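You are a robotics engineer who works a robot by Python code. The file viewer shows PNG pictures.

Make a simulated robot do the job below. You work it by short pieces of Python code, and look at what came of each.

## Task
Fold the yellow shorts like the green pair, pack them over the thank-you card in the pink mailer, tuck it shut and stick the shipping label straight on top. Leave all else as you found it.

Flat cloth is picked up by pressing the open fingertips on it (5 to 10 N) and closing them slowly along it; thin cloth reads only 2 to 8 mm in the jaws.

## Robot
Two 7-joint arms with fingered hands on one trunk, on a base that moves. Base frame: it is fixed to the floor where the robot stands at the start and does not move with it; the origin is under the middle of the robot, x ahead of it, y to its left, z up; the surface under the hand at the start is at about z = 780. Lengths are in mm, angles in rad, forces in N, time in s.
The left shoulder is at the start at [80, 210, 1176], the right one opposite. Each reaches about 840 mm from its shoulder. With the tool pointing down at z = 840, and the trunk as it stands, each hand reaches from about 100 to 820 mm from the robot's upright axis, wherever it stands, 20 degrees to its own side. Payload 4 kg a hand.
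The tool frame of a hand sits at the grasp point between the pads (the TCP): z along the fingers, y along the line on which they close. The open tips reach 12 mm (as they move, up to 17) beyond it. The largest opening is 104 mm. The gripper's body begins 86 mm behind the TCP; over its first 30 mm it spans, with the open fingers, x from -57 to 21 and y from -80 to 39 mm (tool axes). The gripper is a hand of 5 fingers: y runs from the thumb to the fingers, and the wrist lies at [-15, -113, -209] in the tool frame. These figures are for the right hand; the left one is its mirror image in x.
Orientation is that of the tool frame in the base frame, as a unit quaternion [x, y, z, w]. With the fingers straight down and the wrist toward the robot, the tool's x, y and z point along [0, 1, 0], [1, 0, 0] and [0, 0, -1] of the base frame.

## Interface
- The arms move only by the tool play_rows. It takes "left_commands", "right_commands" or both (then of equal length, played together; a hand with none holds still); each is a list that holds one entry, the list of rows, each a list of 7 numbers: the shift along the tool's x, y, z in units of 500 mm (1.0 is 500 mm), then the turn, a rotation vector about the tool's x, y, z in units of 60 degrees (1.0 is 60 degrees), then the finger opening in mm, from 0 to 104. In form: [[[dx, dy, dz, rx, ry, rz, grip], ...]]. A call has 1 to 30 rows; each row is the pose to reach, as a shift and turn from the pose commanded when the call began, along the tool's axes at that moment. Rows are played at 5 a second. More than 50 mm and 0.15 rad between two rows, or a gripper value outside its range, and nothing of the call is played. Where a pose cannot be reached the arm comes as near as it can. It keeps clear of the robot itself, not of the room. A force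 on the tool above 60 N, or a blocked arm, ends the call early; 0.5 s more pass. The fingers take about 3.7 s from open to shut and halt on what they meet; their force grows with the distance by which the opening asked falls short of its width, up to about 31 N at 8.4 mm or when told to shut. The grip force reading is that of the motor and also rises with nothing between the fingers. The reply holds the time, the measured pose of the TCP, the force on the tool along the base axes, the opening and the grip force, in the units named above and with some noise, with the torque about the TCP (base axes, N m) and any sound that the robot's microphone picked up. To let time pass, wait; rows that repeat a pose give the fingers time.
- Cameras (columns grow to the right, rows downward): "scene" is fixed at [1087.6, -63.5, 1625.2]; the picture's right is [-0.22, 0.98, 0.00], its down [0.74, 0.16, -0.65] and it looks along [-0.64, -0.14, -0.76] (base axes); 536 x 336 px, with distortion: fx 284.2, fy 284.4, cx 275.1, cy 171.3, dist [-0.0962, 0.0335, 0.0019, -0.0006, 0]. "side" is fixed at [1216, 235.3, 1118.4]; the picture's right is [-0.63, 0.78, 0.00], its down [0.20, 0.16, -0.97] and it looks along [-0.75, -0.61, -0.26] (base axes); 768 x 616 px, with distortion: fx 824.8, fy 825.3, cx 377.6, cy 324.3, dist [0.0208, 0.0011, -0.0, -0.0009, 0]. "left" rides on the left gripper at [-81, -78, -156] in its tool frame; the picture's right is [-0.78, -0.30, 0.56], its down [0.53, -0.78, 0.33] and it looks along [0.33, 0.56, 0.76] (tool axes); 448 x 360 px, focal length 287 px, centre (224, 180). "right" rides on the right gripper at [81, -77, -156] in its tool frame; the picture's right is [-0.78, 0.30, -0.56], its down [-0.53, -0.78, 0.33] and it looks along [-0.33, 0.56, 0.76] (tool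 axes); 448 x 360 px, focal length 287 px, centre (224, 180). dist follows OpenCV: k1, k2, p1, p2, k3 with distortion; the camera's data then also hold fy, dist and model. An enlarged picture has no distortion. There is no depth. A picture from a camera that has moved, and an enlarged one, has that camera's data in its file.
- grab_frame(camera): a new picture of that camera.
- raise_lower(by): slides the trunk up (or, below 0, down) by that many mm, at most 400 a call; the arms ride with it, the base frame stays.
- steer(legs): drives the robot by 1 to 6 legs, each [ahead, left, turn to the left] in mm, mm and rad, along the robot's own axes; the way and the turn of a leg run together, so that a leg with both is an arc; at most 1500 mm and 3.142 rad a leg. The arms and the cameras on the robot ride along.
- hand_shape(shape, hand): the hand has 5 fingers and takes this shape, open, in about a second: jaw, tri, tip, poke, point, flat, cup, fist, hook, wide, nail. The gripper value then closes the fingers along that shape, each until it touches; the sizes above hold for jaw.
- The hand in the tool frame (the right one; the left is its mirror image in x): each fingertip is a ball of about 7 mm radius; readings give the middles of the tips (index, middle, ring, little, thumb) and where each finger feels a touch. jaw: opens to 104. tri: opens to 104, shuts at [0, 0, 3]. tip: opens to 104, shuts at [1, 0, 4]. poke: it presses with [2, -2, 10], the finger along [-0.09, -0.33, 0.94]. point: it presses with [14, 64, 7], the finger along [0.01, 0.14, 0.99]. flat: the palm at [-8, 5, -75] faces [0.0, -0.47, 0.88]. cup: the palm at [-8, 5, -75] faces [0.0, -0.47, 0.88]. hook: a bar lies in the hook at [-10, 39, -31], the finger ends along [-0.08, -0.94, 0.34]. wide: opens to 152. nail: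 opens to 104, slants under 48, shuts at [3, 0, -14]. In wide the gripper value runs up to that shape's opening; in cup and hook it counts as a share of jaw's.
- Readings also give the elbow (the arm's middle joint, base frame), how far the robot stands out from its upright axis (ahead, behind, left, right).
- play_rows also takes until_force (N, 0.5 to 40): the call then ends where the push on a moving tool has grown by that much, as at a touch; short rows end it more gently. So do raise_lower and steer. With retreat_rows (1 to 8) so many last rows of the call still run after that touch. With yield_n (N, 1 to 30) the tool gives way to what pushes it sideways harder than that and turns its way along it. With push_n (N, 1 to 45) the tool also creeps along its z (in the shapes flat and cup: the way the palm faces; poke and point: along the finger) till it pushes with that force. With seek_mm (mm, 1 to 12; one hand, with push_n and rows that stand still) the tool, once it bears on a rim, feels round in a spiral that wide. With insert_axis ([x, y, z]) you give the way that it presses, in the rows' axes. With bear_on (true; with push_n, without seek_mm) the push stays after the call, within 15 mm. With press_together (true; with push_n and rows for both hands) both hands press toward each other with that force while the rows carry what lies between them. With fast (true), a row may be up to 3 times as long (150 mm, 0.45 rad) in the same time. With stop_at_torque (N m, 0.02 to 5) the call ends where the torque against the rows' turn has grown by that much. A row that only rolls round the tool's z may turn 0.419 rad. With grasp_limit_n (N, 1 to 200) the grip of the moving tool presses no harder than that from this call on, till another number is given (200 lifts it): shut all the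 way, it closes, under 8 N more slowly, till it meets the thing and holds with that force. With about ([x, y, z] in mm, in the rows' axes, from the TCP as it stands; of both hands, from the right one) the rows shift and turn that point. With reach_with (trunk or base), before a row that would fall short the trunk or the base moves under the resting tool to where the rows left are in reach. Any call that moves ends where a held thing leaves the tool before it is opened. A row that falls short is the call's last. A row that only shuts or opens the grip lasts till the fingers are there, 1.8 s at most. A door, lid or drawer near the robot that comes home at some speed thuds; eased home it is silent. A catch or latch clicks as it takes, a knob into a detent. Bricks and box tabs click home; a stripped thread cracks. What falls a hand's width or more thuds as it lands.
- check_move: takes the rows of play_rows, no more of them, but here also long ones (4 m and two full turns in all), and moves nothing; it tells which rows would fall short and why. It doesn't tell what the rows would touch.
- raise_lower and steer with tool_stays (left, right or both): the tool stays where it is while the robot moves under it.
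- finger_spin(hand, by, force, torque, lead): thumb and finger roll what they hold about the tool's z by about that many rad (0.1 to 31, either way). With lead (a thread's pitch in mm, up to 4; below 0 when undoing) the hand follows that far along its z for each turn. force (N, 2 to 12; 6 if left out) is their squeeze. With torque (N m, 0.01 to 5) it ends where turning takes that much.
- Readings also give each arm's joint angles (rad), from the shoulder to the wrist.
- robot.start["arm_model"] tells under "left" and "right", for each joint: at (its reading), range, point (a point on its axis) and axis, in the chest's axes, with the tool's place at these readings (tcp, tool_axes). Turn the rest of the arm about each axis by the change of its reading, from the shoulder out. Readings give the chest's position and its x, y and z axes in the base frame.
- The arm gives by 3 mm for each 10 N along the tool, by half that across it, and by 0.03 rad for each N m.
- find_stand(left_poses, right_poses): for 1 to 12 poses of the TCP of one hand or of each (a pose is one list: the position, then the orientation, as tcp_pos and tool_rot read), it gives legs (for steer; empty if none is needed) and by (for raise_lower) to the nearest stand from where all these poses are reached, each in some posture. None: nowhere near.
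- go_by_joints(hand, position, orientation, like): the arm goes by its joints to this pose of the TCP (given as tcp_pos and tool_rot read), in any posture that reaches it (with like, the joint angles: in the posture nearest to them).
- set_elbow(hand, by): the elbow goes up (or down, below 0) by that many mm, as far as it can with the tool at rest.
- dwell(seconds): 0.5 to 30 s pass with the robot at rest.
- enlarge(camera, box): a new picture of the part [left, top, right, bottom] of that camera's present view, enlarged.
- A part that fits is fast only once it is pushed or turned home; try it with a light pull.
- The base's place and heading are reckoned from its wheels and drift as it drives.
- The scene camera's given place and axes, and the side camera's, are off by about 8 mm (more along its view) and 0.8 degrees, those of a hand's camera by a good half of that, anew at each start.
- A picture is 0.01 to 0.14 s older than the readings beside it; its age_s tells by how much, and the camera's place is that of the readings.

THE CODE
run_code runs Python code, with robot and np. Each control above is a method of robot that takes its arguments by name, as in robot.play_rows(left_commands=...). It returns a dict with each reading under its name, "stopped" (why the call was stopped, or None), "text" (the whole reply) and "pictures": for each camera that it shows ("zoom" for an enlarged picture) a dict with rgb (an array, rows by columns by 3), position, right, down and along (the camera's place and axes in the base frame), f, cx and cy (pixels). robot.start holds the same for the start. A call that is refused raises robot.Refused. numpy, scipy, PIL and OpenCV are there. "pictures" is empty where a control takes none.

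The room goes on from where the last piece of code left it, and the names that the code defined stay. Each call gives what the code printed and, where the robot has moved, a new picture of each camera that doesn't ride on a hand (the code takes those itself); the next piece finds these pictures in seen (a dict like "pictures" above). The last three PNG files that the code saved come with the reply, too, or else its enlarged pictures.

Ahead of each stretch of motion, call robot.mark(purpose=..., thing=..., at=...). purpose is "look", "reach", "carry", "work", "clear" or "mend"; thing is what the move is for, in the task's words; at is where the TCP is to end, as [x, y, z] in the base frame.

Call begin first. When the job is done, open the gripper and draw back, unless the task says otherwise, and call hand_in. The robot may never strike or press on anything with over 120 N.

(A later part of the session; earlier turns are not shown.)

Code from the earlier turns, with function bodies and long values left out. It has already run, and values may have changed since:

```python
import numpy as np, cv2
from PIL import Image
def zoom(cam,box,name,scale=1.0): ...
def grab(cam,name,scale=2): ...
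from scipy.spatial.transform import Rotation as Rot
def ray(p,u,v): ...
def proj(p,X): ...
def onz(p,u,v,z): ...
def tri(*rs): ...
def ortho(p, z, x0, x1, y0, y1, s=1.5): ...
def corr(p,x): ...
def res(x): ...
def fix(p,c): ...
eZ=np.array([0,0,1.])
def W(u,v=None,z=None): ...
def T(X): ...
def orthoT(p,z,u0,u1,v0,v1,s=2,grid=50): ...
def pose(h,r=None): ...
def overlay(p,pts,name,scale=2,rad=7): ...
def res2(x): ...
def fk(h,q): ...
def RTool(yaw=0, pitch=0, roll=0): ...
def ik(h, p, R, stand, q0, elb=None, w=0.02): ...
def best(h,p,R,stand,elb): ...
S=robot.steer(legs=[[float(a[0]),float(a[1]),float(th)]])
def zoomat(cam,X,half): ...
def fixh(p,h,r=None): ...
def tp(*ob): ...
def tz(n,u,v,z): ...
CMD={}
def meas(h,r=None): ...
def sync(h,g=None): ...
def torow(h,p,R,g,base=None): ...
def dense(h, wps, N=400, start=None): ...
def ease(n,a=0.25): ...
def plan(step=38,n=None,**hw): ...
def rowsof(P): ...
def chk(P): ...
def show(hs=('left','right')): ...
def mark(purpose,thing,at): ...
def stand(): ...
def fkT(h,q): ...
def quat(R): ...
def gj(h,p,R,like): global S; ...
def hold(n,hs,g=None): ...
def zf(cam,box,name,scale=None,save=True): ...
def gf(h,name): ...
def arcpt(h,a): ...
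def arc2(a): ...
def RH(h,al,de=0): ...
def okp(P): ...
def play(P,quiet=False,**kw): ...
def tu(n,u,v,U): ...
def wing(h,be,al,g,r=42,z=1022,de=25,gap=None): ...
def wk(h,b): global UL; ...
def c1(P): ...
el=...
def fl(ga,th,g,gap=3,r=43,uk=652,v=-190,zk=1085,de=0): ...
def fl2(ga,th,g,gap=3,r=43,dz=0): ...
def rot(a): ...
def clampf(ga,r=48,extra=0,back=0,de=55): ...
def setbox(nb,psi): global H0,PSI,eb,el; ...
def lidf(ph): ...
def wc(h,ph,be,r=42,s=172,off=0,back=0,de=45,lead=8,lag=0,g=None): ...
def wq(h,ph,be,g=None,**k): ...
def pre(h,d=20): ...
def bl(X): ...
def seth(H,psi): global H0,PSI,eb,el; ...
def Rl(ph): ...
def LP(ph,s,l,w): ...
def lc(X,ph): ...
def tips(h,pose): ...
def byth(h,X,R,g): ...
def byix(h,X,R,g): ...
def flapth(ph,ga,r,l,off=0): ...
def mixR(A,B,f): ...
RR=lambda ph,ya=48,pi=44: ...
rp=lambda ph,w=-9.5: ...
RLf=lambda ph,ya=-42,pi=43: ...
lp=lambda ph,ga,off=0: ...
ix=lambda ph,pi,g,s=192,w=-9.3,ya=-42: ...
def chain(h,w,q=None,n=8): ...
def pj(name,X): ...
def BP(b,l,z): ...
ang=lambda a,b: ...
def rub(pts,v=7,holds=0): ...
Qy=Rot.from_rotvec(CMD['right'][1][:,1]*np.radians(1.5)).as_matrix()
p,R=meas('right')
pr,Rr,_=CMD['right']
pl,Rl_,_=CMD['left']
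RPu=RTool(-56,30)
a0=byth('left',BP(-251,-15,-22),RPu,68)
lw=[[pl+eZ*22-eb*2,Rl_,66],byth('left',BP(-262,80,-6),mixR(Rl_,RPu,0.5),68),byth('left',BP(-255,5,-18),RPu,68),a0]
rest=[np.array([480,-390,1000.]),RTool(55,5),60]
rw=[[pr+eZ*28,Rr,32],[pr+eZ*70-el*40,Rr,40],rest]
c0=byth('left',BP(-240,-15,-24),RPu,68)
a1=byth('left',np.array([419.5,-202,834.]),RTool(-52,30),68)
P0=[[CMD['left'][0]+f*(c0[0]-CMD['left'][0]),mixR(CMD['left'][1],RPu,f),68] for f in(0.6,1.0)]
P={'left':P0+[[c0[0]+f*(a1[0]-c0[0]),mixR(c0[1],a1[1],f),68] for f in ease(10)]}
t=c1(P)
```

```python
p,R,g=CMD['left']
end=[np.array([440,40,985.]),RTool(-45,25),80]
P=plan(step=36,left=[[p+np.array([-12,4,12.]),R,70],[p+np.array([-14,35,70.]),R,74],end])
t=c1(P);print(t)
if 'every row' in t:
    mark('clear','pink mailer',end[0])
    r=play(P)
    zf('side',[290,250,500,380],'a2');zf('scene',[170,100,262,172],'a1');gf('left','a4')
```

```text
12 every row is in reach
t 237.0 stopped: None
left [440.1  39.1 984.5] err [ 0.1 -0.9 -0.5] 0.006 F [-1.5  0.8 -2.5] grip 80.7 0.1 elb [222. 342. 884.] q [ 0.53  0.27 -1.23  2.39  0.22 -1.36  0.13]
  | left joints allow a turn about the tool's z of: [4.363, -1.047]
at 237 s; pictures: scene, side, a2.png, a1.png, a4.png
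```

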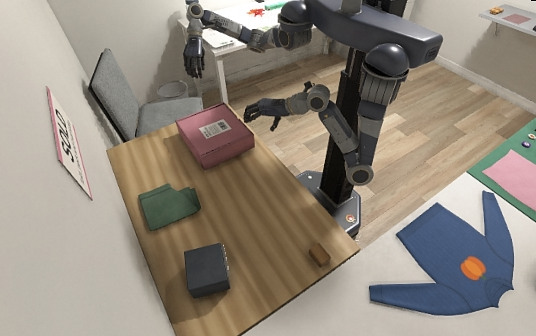

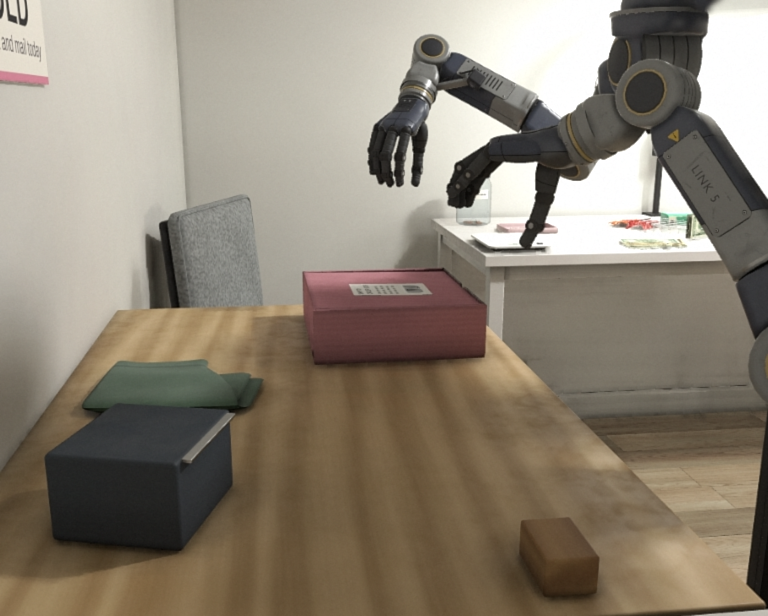

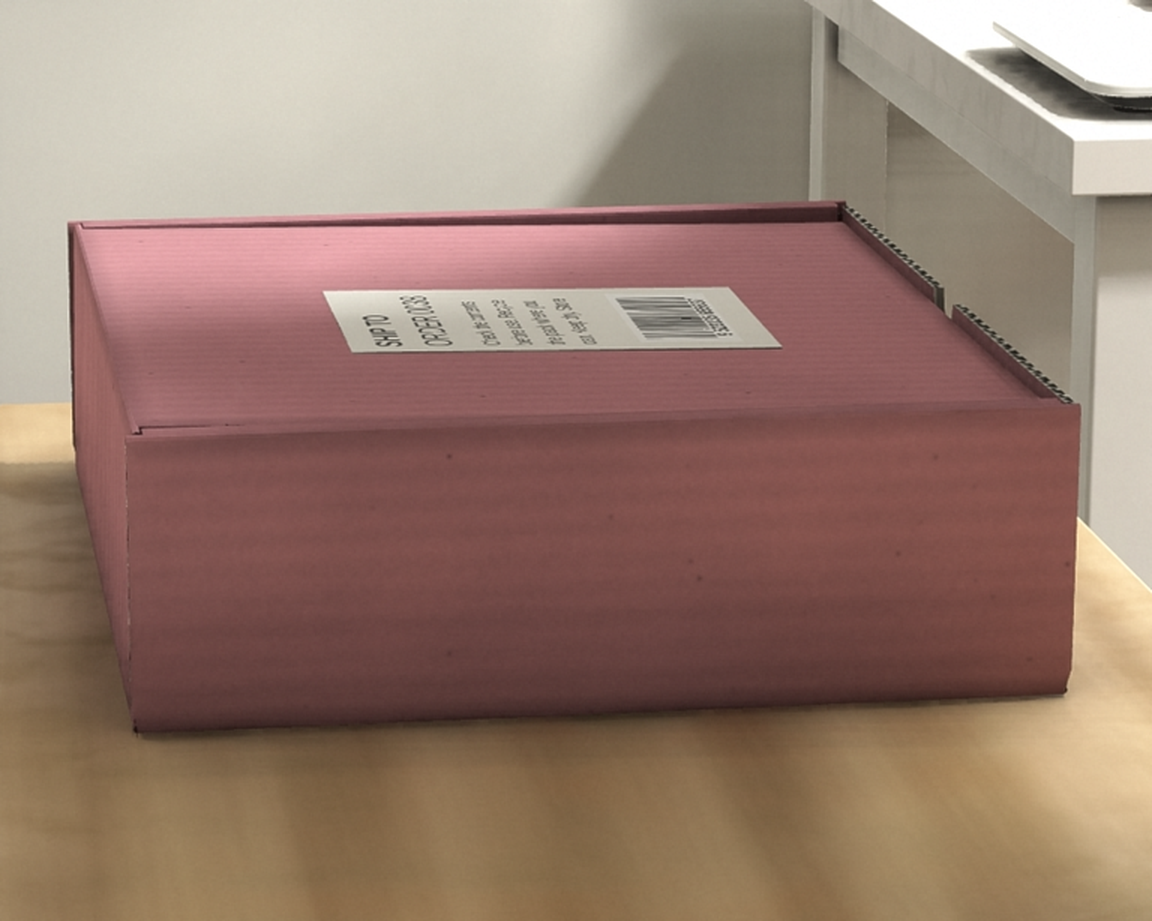

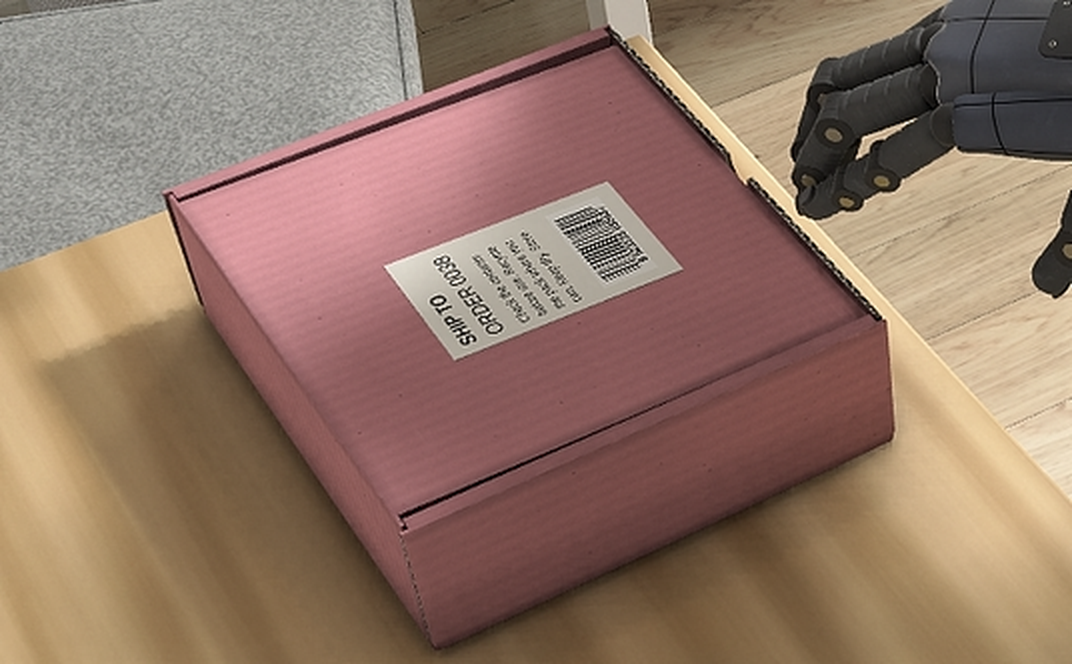

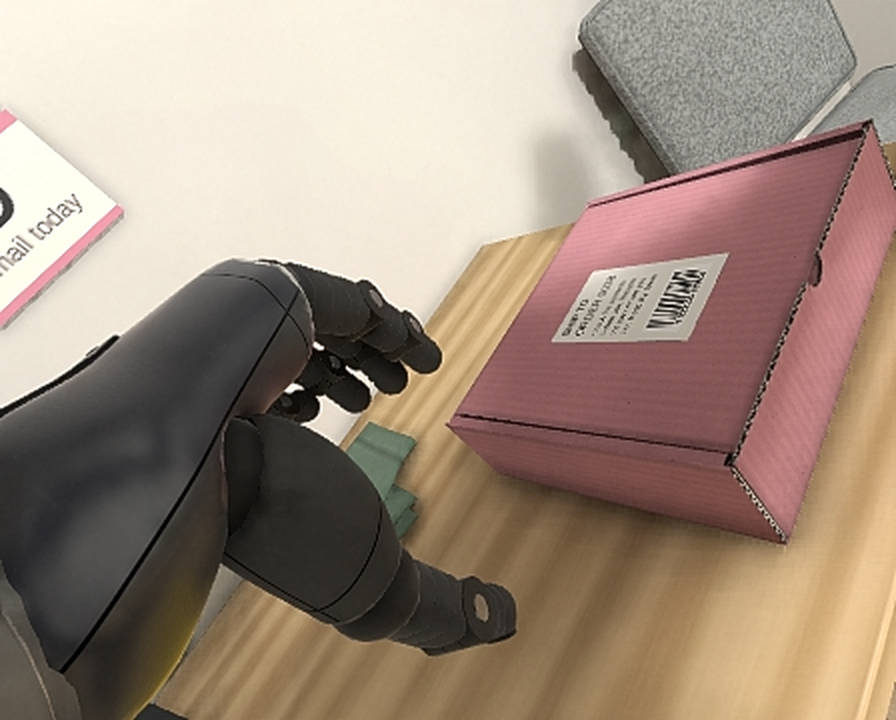

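```python
D={}
for nm,ob in dict(TL=[('a1',454,360),('a2',352,352)],TR=[('a1',385,266),('a2',322,292)],BL=[('a1',683,269),('a2',781,347)],BR=[('a1',608,181),('a2',728,287)],nbt=[('a1',399,535),('a2',127,441)],fbt=[('a1',163,194),('a2',67,224)],nft=[('a1',888,321),('a2',1080,407)],fft=[('a1',608,26),('a2',843,203)]).items():
    X,e=tp(*ob);D[nm]=X;print(nm,X,e)
print('label',ang(D['TL'],D['TR'])-90,ang(D['BL'],D['BR'])-90,ang(D['TL'],D['BL']),ang(D['TR'],D['BR']))
print('box',ang(D['nbt'],D['fbt'])-90,ang(D['nft'],D['fft'])-90,ang(D['nbt'],D['nft']),ang(D['fbt'],D['fft']))
print('label centre',np.mean([D[k] for k in('TL','TR','BL','BR')],0),'box centre',np.mean([D[k] for k in('nbt','fbt','nft','fft')],0))
a=robot.start['pictures']['scene']['rgb'];b=robot.grab_frame(camera='scene')['pictures']['scene']['rgb']
Image.fromarray(np.vstack([a,b])).resize((1072,1344),Image.LANCZOS).save('cmp.png')
zf('side',[340,275,445,305],'a2');None
```

```text
TL [ 596.6 -130.1  856.1] [0.1 0.1]
TR [ 596.9 -205.3  856.1] [0.3 0.3]
BL [ 482.8 -131.   854. ] [0. 0.]
BR [ 483.  -206.6  854.1] [0.1 0.1]
nbt [659.8 -46.  855.1] [0.4 0.4]
fbt [ 663.  -310.4  855.9] [0.1 0.1]
nft [423.8 -46.7 856.3] [0.3 0.3]
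fft [ 427.9 -315.2  855.4] [0.1 0.1]
label 0.20000000000000284 0.20000000000000284 0.5 0.7
box 0.7000000000000028 0.9000000000000057 0.2 1.2
label centre [ 539.83 -168.25  855.07] box centre [ 543.62 -179.57  855.68]
at 237 s; pictures: cmp.png, a2.png
```

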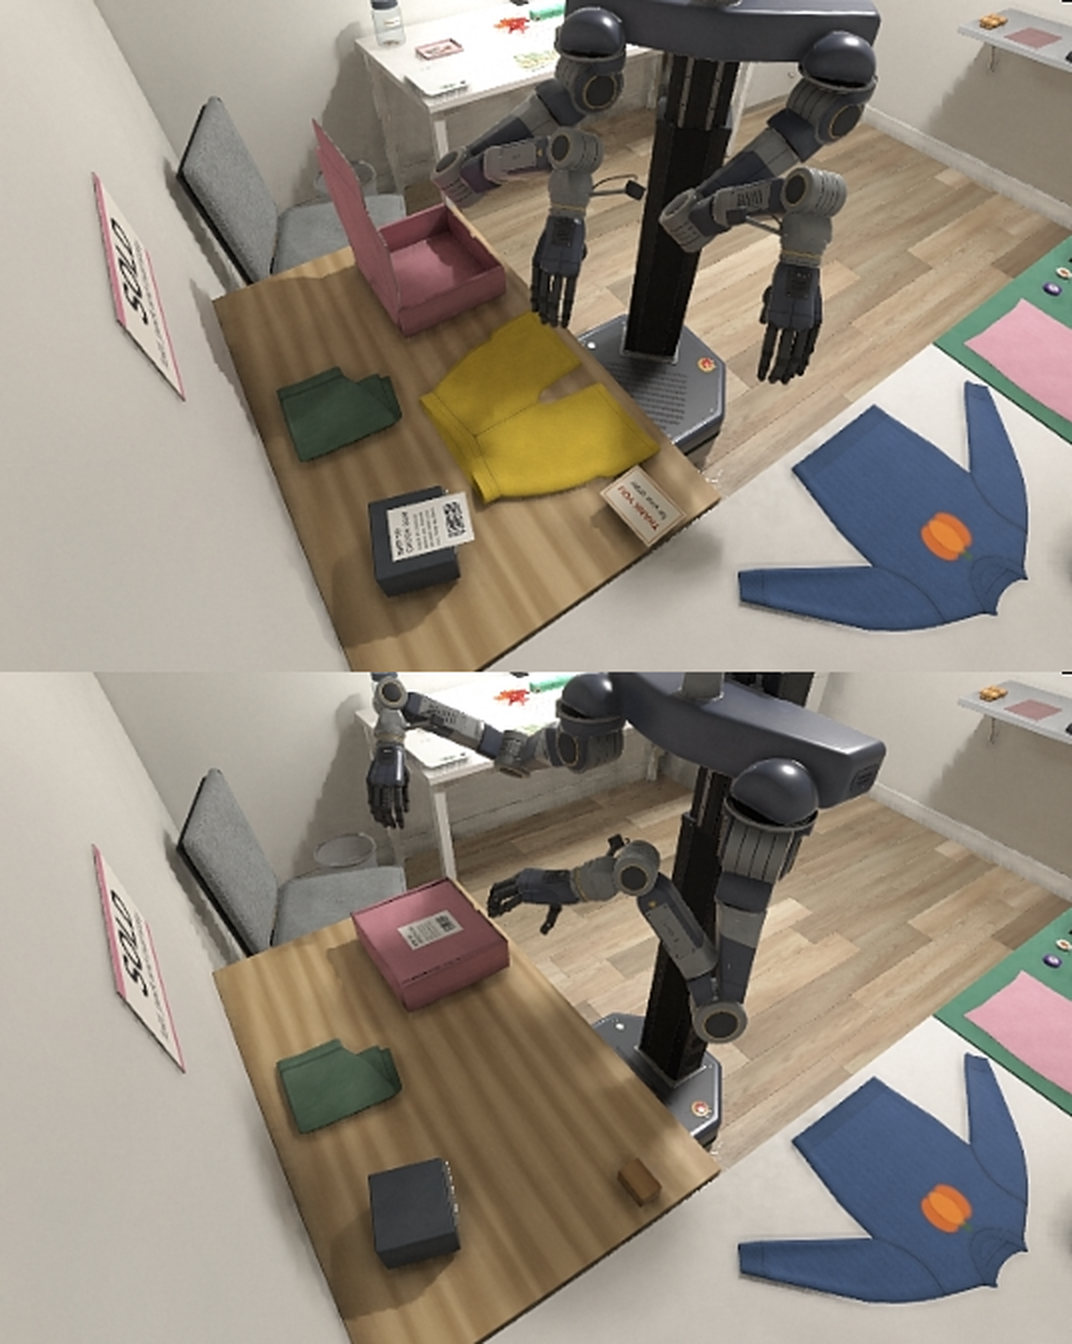

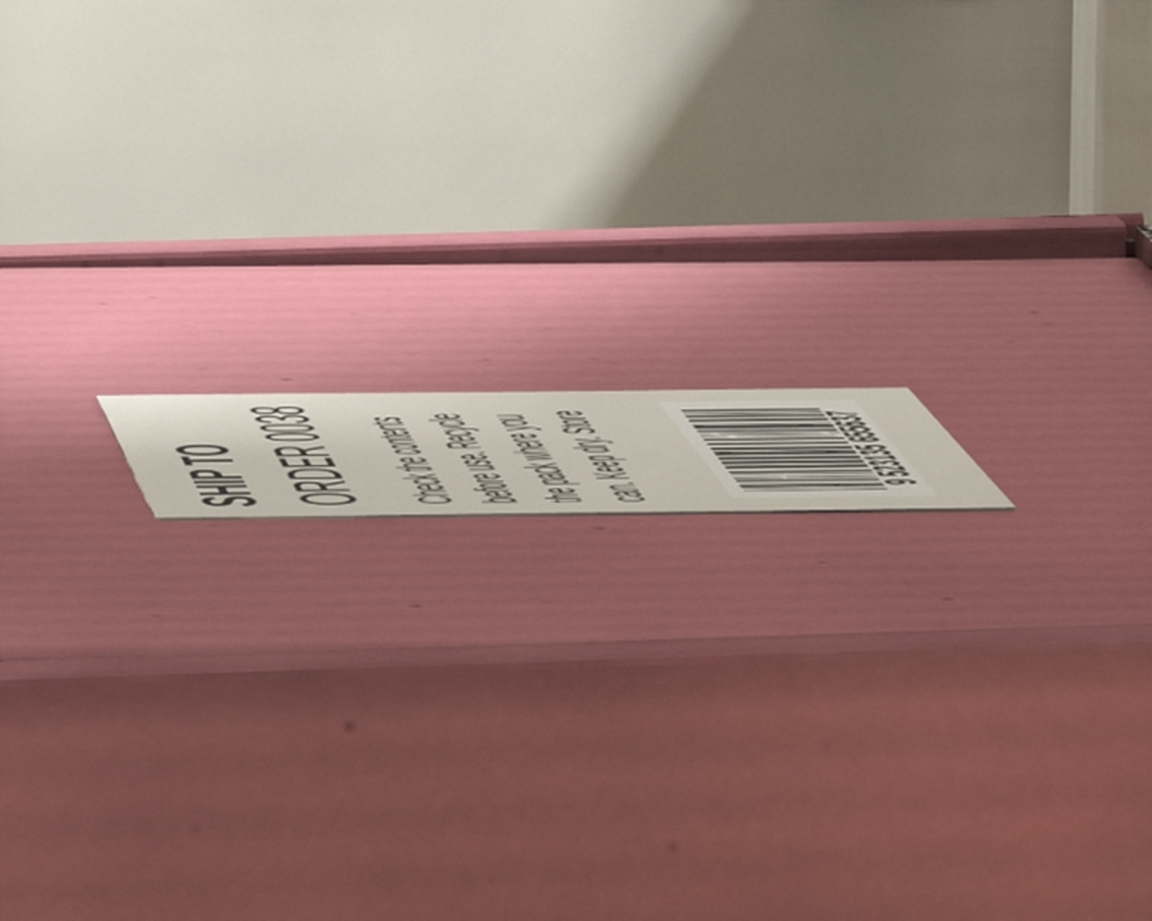

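Request:
hand_in()

```text
Handed in.
```

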